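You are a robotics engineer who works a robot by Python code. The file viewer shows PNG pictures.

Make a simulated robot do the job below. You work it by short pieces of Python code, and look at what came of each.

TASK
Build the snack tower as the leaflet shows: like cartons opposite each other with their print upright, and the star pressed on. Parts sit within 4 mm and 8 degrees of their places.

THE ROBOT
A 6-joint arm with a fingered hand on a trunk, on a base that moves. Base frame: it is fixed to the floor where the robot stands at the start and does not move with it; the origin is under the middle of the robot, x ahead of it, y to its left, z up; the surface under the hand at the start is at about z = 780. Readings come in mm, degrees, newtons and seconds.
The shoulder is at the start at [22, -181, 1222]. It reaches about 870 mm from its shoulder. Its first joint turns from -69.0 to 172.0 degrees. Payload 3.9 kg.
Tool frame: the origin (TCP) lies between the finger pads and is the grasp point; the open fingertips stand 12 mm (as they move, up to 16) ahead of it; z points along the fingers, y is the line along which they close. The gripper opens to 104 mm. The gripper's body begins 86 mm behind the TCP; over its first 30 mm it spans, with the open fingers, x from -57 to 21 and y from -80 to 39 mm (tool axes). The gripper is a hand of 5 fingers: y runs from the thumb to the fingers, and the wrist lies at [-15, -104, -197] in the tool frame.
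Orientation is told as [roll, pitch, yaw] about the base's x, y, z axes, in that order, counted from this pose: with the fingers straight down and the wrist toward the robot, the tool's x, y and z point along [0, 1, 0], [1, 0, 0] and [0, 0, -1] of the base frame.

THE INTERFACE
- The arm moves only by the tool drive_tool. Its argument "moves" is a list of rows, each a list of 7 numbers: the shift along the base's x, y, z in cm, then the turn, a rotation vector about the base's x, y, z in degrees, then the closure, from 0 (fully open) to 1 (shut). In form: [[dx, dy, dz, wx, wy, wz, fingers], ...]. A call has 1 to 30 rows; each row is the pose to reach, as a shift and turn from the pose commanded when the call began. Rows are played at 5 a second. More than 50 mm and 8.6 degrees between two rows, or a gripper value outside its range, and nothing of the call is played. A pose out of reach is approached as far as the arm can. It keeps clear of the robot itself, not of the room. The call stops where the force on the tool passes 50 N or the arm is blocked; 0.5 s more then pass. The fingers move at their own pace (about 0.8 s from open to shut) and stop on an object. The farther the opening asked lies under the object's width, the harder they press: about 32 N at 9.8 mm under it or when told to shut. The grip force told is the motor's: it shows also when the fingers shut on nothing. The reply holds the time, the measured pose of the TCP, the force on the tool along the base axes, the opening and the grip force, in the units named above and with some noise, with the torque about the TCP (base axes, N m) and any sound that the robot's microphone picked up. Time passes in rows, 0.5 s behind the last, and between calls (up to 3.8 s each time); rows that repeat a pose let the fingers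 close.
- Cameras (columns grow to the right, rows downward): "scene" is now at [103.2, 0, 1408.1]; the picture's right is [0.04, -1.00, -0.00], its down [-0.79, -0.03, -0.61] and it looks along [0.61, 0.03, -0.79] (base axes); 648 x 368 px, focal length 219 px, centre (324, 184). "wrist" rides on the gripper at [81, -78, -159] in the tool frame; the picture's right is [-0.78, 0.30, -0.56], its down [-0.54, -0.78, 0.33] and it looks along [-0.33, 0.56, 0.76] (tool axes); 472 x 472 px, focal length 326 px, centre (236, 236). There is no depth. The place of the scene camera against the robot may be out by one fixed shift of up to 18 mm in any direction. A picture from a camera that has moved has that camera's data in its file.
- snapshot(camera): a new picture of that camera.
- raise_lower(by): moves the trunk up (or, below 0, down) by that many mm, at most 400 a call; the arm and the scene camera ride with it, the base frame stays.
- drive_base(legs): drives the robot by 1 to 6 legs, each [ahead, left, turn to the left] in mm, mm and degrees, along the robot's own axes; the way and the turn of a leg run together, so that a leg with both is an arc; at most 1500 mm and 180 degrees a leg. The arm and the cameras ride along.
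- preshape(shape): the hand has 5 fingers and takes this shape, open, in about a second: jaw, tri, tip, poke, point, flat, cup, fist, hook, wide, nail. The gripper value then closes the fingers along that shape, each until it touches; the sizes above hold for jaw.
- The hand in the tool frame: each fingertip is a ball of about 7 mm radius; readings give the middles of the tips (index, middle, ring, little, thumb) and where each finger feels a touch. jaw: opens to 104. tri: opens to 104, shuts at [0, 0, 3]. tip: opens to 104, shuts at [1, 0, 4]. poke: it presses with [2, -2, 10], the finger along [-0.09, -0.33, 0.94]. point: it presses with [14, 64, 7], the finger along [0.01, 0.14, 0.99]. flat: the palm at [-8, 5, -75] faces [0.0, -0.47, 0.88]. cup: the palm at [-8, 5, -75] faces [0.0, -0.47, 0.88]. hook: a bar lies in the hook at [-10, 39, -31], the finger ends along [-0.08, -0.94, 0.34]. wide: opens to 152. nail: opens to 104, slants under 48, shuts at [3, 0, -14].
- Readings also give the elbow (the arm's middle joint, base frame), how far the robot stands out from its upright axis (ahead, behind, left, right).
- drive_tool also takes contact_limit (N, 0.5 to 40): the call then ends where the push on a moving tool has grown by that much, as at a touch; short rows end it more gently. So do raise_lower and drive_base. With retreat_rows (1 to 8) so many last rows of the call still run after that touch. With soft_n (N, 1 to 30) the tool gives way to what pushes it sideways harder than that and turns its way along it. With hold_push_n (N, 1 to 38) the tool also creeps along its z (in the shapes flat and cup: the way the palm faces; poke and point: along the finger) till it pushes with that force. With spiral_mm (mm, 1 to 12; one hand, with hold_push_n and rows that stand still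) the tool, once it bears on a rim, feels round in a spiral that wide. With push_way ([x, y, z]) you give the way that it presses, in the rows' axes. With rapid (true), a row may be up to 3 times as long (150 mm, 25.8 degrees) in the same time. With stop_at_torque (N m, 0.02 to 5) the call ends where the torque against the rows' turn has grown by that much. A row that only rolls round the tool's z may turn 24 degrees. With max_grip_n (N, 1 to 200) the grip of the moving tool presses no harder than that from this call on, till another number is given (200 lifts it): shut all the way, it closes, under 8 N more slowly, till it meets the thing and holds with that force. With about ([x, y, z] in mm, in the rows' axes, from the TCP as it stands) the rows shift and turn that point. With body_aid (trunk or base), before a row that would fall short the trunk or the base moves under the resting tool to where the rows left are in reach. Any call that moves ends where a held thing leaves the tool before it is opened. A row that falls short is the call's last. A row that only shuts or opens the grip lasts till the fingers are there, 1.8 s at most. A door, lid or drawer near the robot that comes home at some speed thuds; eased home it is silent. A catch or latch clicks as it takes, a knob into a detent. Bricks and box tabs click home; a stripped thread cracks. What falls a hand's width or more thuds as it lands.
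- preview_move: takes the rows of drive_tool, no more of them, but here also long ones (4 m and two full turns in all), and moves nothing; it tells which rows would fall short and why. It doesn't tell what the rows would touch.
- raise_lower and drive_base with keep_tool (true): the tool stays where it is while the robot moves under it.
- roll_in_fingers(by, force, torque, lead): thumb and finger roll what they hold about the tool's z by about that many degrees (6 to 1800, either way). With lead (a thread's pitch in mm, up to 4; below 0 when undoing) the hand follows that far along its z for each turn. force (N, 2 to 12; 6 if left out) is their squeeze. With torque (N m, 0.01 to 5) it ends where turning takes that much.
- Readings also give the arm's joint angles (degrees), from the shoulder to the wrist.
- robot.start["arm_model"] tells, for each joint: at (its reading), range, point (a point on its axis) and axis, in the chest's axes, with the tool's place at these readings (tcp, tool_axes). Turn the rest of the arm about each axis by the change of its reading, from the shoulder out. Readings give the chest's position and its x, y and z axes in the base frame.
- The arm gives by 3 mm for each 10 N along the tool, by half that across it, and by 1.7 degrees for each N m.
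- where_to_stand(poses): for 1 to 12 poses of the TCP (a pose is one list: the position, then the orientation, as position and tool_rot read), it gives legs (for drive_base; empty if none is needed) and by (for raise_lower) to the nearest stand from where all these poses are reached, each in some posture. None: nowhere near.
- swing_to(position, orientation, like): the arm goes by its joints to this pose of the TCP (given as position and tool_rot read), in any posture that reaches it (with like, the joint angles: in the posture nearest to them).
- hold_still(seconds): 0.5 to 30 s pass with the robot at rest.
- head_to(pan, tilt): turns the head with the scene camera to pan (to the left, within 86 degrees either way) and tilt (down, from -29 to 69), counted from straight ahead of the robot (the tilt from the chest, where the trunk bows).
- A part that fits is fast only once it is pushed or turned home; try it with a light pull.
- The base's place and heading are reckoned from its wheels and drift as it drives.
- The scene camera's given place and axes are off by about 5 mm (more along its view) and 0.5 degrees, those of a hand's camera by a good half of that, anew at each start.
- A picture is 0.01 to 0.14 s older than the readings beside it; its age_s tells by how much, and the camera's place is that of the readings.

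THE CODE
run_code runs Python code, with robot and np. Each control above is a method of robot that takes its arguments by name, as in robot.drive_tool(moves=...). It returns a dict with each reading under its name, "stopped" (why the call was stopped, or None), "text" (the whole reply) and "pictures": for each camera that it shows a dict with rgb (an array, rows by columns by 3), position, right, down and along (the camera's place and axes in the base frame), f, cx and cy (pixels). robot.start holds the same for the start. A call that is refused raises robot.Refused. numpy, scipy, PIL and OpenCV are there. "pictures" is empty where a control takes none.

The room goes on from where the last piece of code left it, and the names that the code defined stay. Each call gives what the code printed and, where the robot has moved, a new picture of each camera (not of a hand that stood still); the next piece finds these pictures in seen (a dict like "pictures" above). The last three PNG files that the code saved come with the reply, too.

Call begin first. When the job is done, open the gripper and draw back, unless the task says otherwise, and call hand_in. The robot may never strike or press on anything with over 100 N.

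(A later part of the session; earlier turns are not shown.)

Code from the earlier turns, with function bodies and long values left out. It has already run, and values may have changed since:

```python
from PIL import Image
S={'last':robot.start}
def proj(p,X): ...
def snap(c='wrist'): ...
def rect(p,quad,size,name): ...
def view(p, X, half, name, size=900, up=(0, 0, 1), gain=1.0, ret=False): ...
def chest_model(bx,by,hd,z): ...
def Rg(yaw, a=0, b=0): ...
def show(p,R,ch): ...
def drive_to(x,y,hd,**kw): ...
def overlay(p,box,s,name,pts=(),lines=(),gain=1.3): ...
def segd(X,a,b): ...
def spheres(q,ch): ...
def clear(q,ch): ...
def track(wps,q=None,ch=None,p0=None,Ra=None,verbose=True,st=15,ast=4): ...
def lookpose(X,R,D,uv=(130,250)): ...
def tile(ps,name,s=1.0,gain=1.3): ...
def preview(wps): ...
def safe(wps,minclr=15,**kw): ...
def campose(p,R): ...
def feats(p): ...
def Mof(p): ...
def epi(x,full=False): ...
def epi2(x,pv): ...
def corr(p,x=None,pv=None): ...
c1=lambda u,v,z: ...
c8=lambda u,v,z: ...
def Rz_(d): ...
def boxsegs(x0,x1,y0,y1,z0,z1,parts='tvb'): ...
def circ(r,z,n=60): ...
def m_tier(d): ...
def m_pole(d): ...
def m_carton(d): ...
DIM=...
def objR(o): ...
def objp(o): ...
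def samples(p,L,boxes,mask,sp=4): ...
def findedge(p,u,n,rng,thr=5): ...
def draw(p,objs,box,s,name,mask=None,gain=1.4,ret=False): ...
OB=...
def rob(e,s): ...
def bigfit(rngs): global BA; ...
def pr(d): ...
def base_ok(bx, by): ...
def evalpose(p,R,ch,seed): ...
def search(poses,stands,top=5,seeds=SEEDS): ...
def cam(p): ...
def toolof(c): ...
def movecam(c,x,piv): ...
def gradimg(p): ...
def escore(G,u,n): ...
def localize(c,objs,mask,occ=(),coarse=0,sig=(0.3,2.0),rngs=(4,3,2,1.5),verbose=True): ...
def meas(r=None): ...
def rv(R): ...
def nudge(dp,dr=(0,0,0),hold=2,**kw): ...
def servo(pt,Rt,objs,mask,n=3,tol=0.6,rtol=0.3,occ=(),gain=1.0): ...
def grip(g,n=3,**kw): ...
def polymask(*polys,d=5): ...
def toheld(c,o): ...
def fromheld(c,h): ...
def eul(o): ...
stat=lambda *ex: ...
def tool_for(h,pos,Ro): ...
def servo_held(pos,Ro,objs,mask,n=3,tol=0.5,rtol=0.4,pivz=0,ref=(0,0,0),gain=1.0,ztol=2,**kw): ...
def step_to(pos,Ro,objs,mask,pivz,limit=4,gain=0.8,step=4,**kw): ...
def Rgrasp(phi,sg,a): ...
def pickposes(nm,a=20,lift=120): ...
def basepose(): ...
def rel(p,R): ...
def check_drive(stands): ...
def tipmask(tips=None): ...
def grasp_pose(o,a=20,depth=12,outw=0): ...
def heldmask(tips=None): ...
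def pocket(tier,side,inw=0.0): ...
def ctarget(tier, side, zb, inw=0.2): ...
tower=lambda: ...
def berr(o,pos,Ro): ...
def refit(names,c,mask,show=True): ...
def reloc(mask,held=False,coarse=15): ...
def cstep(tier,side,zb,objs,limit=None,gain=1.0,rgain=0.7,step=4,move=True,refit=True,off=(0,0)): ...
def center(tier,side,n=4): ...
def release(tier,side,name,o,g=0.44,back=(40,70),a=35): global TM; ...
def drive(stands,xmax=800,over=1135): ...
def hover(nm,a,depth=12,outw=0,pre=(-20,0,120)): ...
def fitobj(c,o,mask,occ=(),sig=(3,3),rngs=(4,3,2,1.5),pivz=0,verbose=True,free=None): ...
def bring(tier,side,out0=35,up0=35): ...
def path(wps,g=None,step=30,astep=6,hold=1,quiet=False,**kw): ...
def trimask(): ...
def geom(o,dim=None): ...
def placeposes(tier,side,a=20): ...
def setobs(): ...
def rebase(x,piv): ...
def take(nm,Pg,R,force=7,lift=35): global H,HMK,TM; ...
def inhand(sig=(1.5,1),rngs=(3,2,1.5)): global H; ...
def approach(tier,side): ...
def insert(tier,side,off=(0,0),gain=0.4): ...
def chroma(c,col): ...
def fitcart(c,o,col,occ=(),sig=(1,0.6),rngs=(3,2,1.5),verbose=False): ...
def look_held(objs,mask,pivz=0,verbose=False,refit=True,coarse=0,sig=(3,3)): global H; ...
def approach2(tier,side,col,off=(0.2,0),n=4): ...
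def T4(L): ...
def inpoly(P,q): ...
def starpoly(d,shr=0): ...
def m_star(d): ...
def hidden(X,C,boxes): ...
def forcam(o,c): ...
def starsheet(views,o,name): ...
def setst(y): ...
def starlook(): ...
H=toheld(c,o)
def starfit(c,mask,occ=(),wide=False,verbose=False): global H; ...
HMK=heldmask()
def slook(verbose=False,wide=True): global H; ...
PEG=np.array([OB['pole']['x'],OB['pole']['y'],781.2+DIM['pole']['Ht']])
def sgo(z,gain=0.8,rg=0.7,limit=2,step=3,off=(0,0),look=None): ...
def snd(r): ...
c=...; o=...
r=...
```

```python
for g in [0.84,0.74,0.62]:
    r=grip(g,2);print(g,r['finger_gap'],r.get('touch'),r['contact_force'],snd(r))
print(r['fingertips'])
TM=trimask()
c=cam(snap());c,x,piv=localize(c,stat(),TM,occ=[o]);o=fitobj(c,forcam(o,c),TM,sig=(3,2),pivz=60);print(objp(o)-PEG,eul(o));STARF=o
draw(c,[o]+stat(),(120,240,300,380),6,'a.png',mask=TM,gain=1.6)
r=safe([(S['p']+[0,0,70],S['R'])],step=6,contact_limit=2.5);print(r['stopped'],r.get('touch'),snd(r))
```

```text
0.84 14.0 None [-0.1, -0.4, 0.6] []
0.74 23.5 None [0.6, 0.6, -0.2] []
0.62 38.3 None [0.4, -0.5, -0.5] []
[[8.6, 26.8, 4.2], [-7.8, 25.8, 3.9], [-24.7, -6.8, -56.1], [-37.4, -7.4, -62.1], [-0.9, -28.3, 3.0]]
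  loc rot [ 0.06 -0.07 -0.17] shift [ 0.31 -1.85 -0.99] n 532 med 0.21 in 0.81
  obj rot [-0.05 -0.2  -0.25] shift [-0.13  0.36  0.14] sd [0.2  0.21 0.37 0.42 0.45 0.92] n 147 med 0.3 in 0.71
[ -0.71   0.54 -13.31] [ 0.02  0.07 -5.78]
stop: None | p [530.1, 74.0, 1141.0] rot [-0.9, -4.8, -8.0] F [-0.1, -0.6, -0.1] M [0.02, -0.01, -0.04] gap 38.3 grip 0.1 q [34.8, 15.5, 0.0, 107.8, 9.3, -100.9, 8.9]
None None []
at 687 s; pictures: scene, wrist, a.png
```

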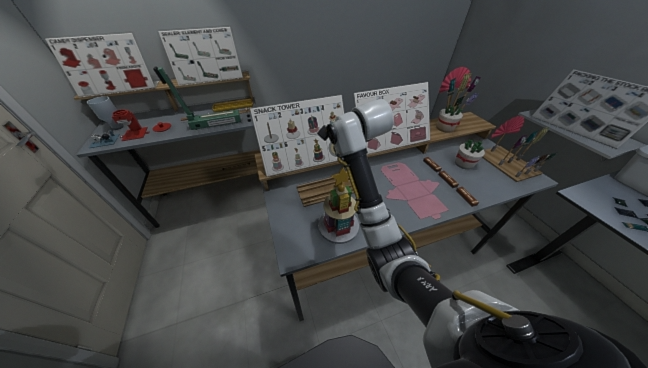

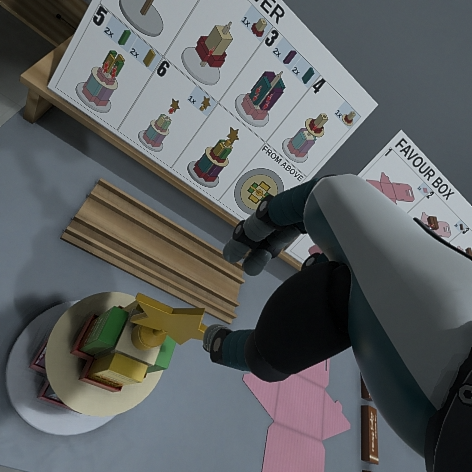

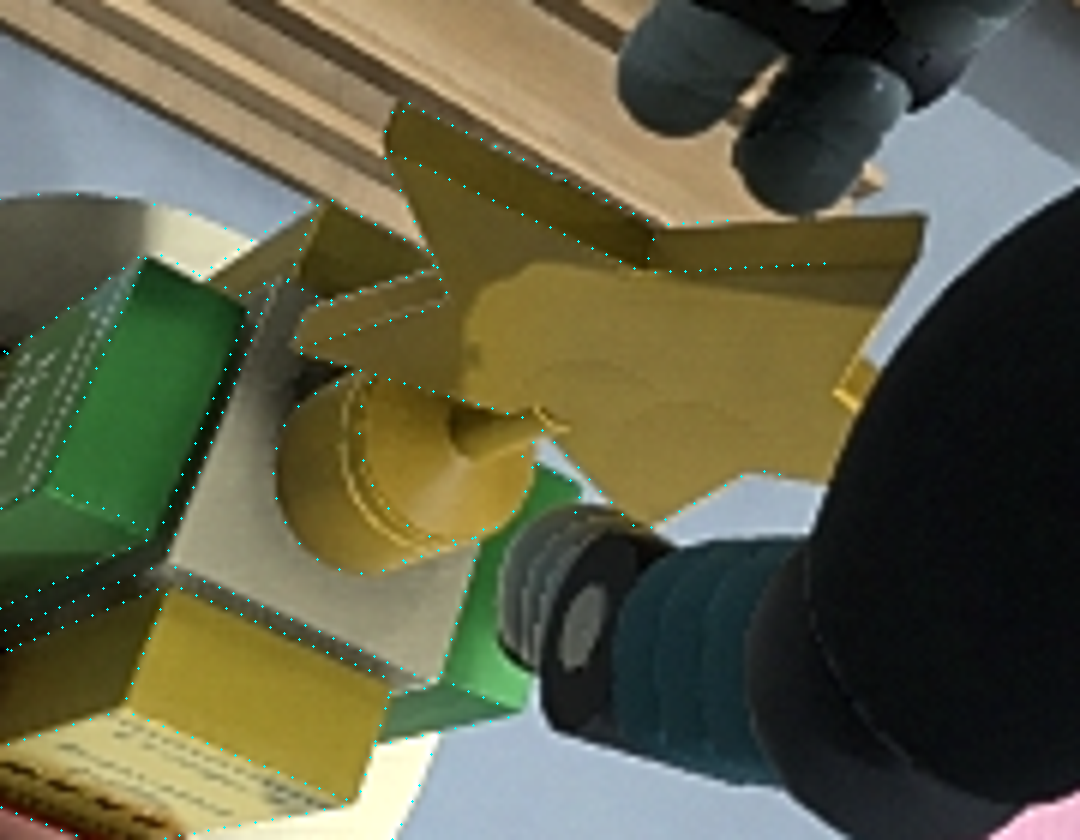

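```python
c=cam(snap());c,x,piv=localize(c,stat(),TM,occ=[STARF]);o=fitobj(c,forcam(STARF,c),TM,sig=(3,2),pivz=60);print(objp(o)-PEG,eul(o))
r=safe([(S['p']+[0,0,15],S['R'])],step=8)
r=drive([(-19,150,0)],xmax=830,over=1140);print(r['position'],snd(r))
wps=[(np.array([500,-200,1080.]),Rg(15,0,-5)),(np.array([453,-222,985.]),Rg(60,0,-20))]
q,e,m,s,cl=track(wps,verbose=True);print(q,e,m,s,cl);print(preview(wps))
```

```text
loc rot [-0.06 -0.04 -0.02] shift [-1.29 -0.75 -1.04] n 409 med 0.2 in 0.84
  obj rot [-0.26  0.02 -0.7 ] shift [ 0.07 -0.22 -0.4 ] sd [0.21 0.2  0.27 0.38 0.44 1.08] n 148 med 0.25 in 0.86
[ -0.66   0.04 -13.71] [-0.24  0.06 -6.49]
stop: None | p [531.0, 76.2, 1156.1] rot [-0.9, -4.8, -8.0] F [-0.1, -0.6, 0.0] M [-0.02, -0.01, -0.01] gap 38.3 grip 0.0 q [36.8, 15.4, 0.0, 107.8, 9.3, -102.9, 8.7]
drive clr 204 pole base ok True tcp x max 530 min dist pole 3.0 z 1159.0
stop: None | p [528.3, -176.6, 1155.1] rot [-0.8, -4.7, -8.0] F [-1.2, 0.7, 0.6] M [0.04, 0.02, 0.01] gap 38.3 grip 0.0 q [37.0, 14.6, 0.0, 107.9, 8.5, -103.2, 8.3]
base [-20.0, 147.4, 0.0]
[528.3, -176.6, 1155.1] []
  trk [ 500. -200. 1080.] [ 21.  34. 109.  42. -85.  -1.] err 0.0 margin 14.6 sv 70.3 clr 284 top
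  trk [ 453. -222.  985.] [ 16.  48.  84.  98. -76. -66.] err 0.0 margin 14.6 sv 65.5 clr 262 table
[ 15.56  48.22   0.    83.56  98.42 -75.92 -66.37] 0.010894398379223838 14.639099891732684 65.48549310019588 261.5278446420825
every row is in reach
fingertips at the last pose, as now bent (base frame): [[458.0, -194.0, 992.0], [472.0, -203.0, 991.0], [461.0, -256.0, 1036.0], [469.0, -265.0, 1042.0], [439.0, -243.0, 974.0]]
at 690 s; pictures: scene, wrist
```

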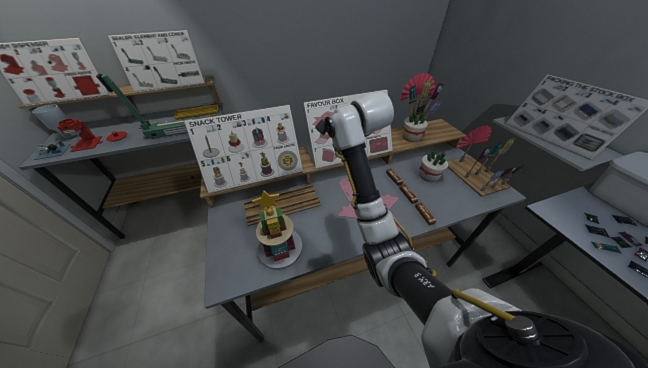

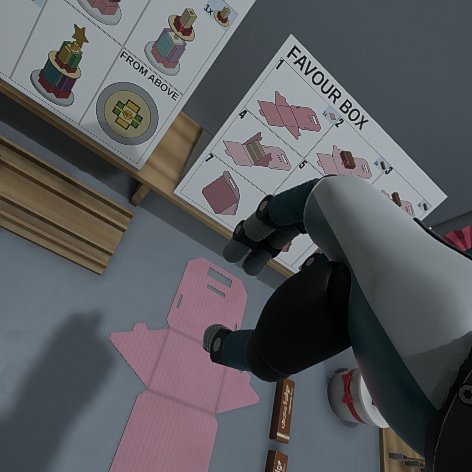

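```python
r=safe(wps,step=20);r=grip(0.3,4)
TM=trimask()
c=cam(snap());c,x,piv=localize(c,stat(),TM,occ=[STARF],coarse=12);rebase(x,piv)
c=cam(snap());c,x,piv=localize(c,stat(),TM,occ=[STARF])
PEG=np.array([OB['pole']['x'],OB['pole']['y'],781.2+DIM['pole']['Ht']])
o=dict(m='star',x=PEG[0]-0.6,y=PEG[1],z=1002.5,yaw=float(OB['small']['yaw'])-0.7)
o=fitobj(c,forcam(o,c),TM,sig=(3,2),pivz=60);print(objp(o)-PEG,eul(o),OB['small']['yaw'])
u=proj(c,np.array([PEG+[0,0,95],PEG-[0,0,240]]));print(u)
Image.fromarray(np.clip(c['rgb']*1.7,0,255).astype(np.uint8)).resize((1180,1180),Image.BICUBIC).save('a.png')
```

```text
stop: None | p [449.9, -221.2, 985.3] rot [-0.4, -19.9, 59.9] F [-0.1, -0.4, 1.3] M [0.01, 0.0, -0.01] gap 38.3 grip 0.1 q [14.7, 49.1, 0.0, 84.6, 99.1, -75.1, -66.1]
  loc rot [ 0.18  0.17 -0.17] shift [-0.77  1.36 -1.43] n 542 med 0.22 in 0.75
  loc rot [ 0.18  0.18 -0.  ] shift [-0.01  0.01 -1.41] n 541 med 0.23 in 0.74
  obj rot [ 0.34  0.05 -1.19] shift [ 0.6  -0.9  -1.24] sd [0.48 0.45 0.36 0.86 1.42 0.35] n 104 med 0.14 in 0.92
[ -0.04  -0.55 -15.08] [ 0.33  0.08 -6.72] -4.833113692797845
[[277.37 -25.22]
 [126.72 191.06]]
at 694 s; pictures: scene, wrist, a.png
```

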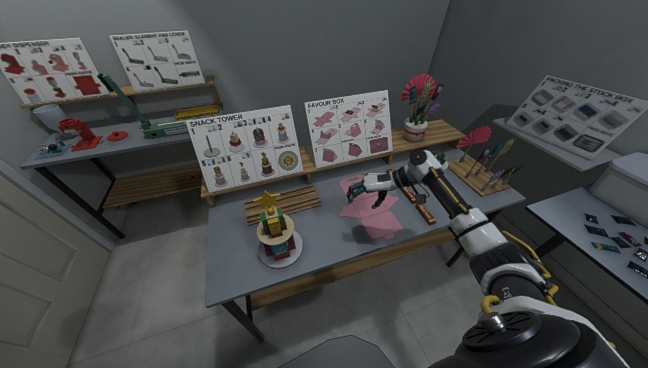

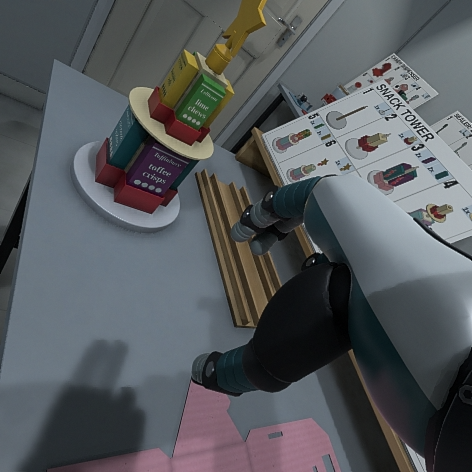

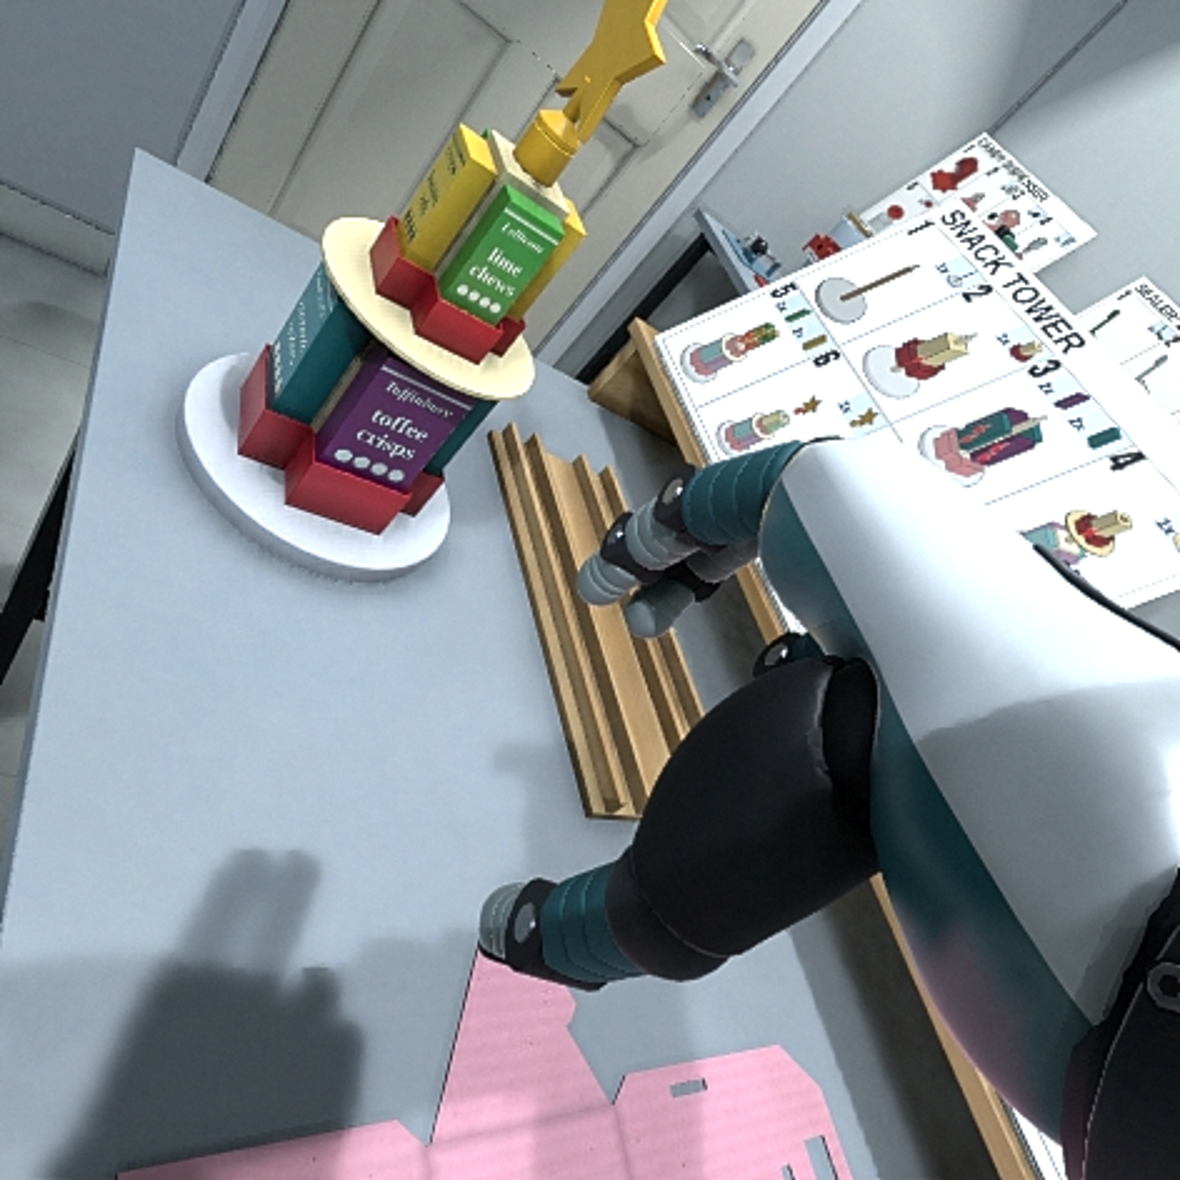

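```python
r=grip(0.0,4);r2=robot.hold_still(seconds=2);print(snd(r2),r2['position'],r2['finger_gap'])
TM=trimask()
c=cam(snap());c,x,piv=localize(c,stat(),TM,occ=[o])
P0=objp(OB['pole']);Rp=Rz_(OB['pole']['yaw'])
for k in ['big','small','cF','cR','sF','sR']:
    f=fitobj(c,dict(OB[k]),TM,occ=[v for n,v in OB.items() if n!=k]+[o],sig=(1.5,1.0),verbose=False)
    print(k,'moved since placed',(objp(f)-objp(OB[k])).round(1),rv(objR(f)@objR(OB[k]).T).round(1),'| in tower axes',(Rp.T@(objp(f)-P0)).round(1))
im=draw(c,stat()+[o],(60,0,280,240),4,None,mask=TM,gain=1.7)
im0=np.array(Image.fromarray(np.clip(c['rgb']*1.7,0,255).astype(np.uint8)).crop((60,0,280,240)).resize((880,960),Image.BICUBIC))
Image.fromarray(np.hstack([im0,im])).save('a.png')
sc=robot.snapshot(camera='scene')['pictures']['scene']
Image.fromarray(np.clip(sc['rgb']*1.7,0,255).astype(np.uint8)).crop((180,90,500,300)).resize((1280,840),Image.BICUBIC).save('b.png')
```

```text
[] [450.1, -221.2, 985.5] 95.7
  loc rot [ 0.19  0.17 -0.  ] shift [-0.01 -0.04 -1.47] n 541 med 0.22 in 0.75
big moved since placed [-0.4 -0.8 -0.3] [-1.3  0.3 -0.1] | in tower axes [-1.  -0.5 15.5]
small moved since placed [ 0.3  0.2 -0.1] [ 0.3 -0.  -1. ] | in tower axes [  0.4   0.1 132.7]
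cF moved since placed [ 0.7 -0.2 -0. ] [ 0.4  0.4 -0.1] | in tower axes [-41.1   2.6 124.4]
cR moved since placed [1.4 0.3 1.8] [-0.9 -0.1  0.1] | in tower axes [ -2.4 -39.5 124.2]
sF moved since placed [-0.  -0.1 -0.2] [ 0.7 -0.  -1.5] | in tower axes [-26.6  -0.2 214.1]
sR moved since placed [ 0.2 -0.1  0.3] [ 0.7  0.1 -1.2] | in tower axes [ -0.4 -27.4 213.8]
at 705 s; pictures: scene, wrist, a.png, b.png
```

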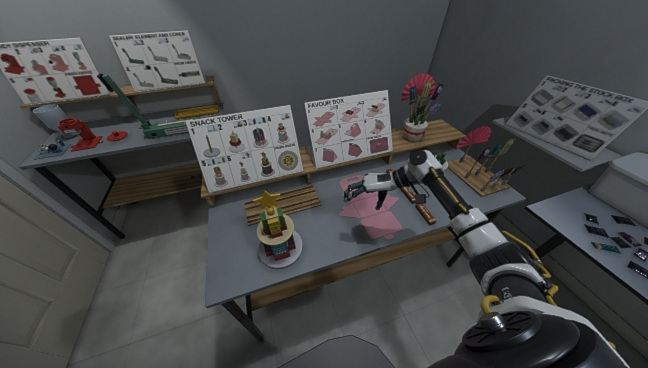

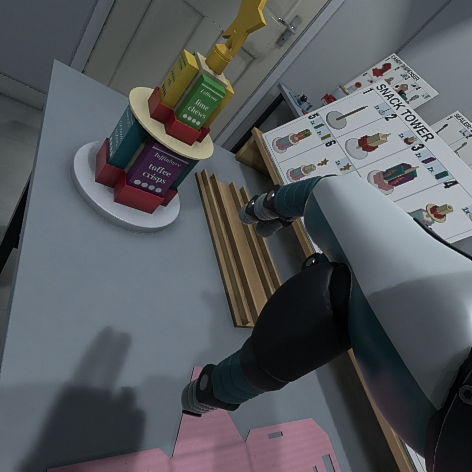

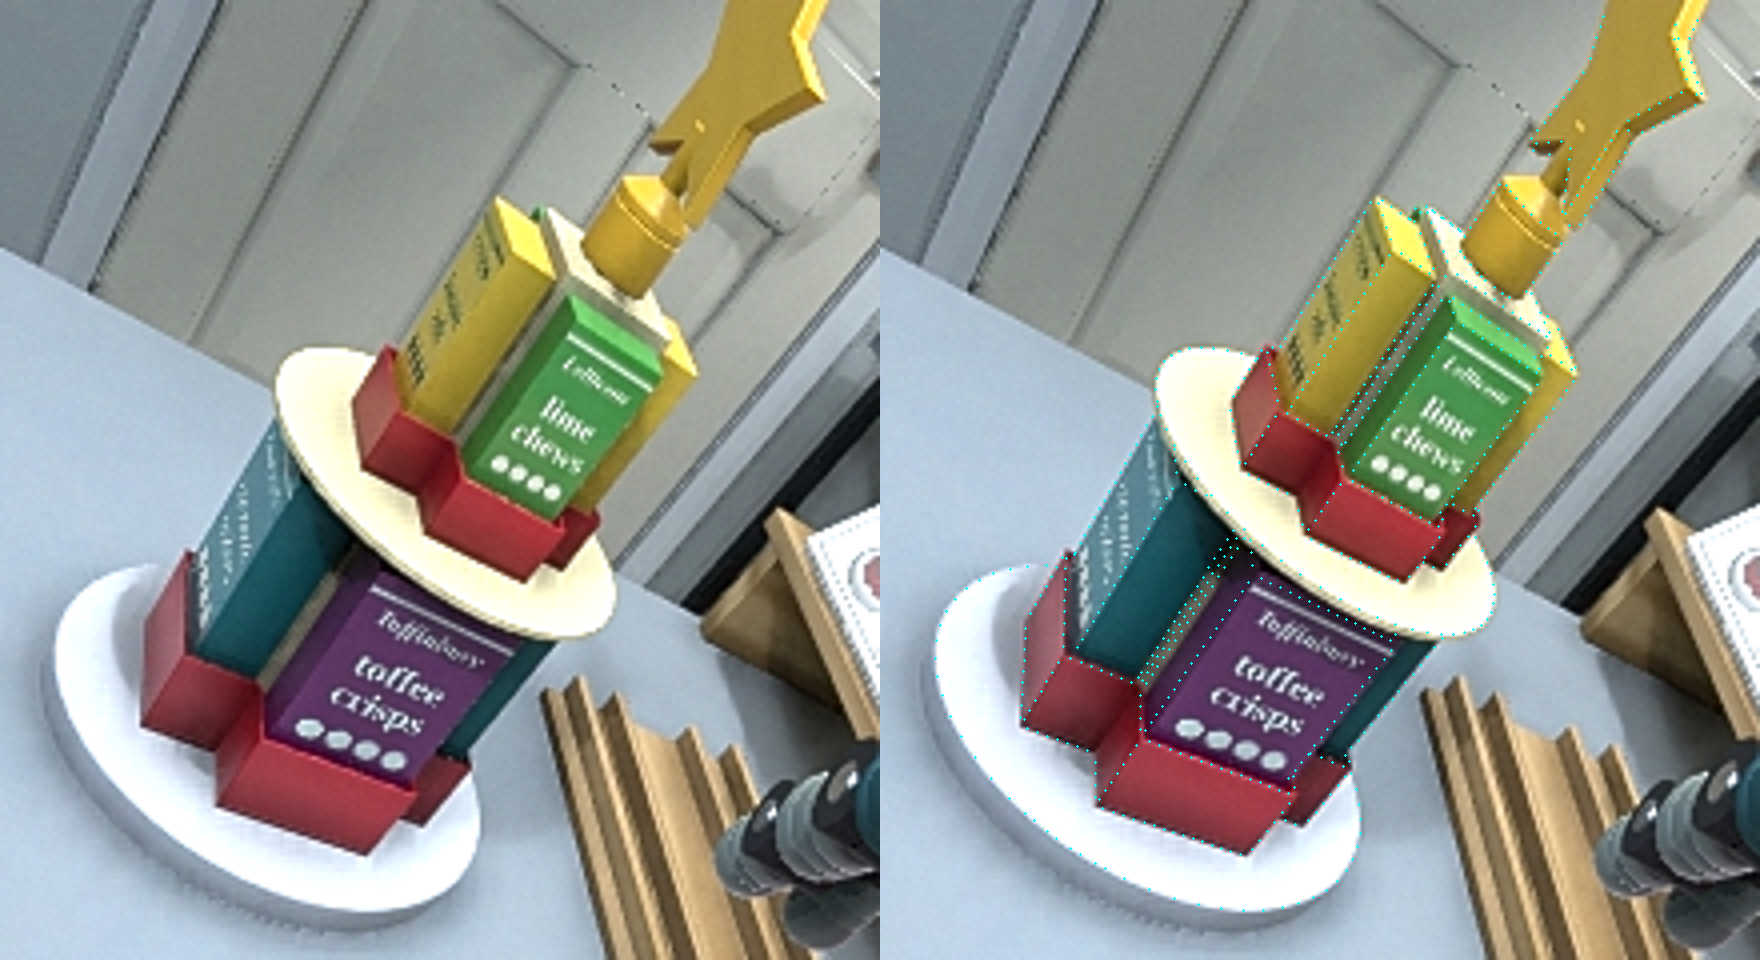

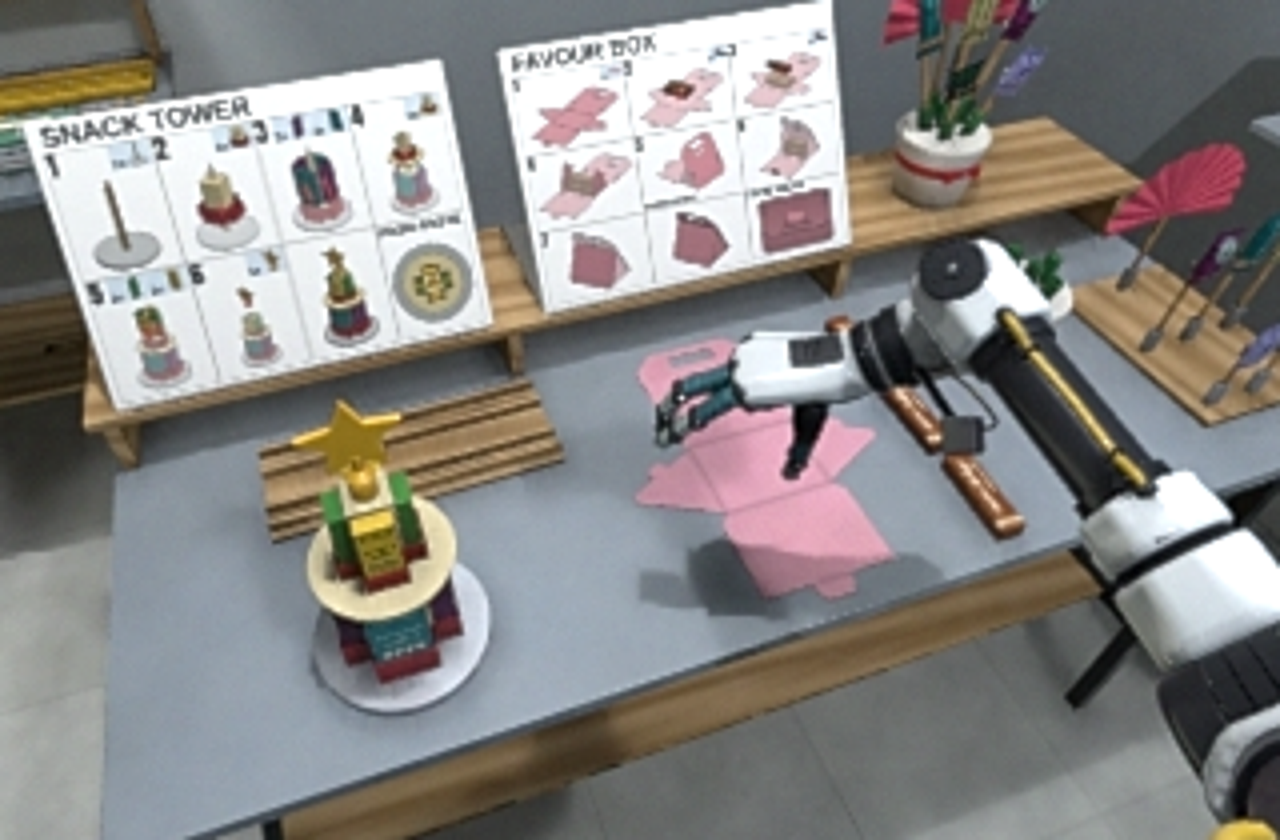

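Request:
hand_in()

```text
Handed in.
```

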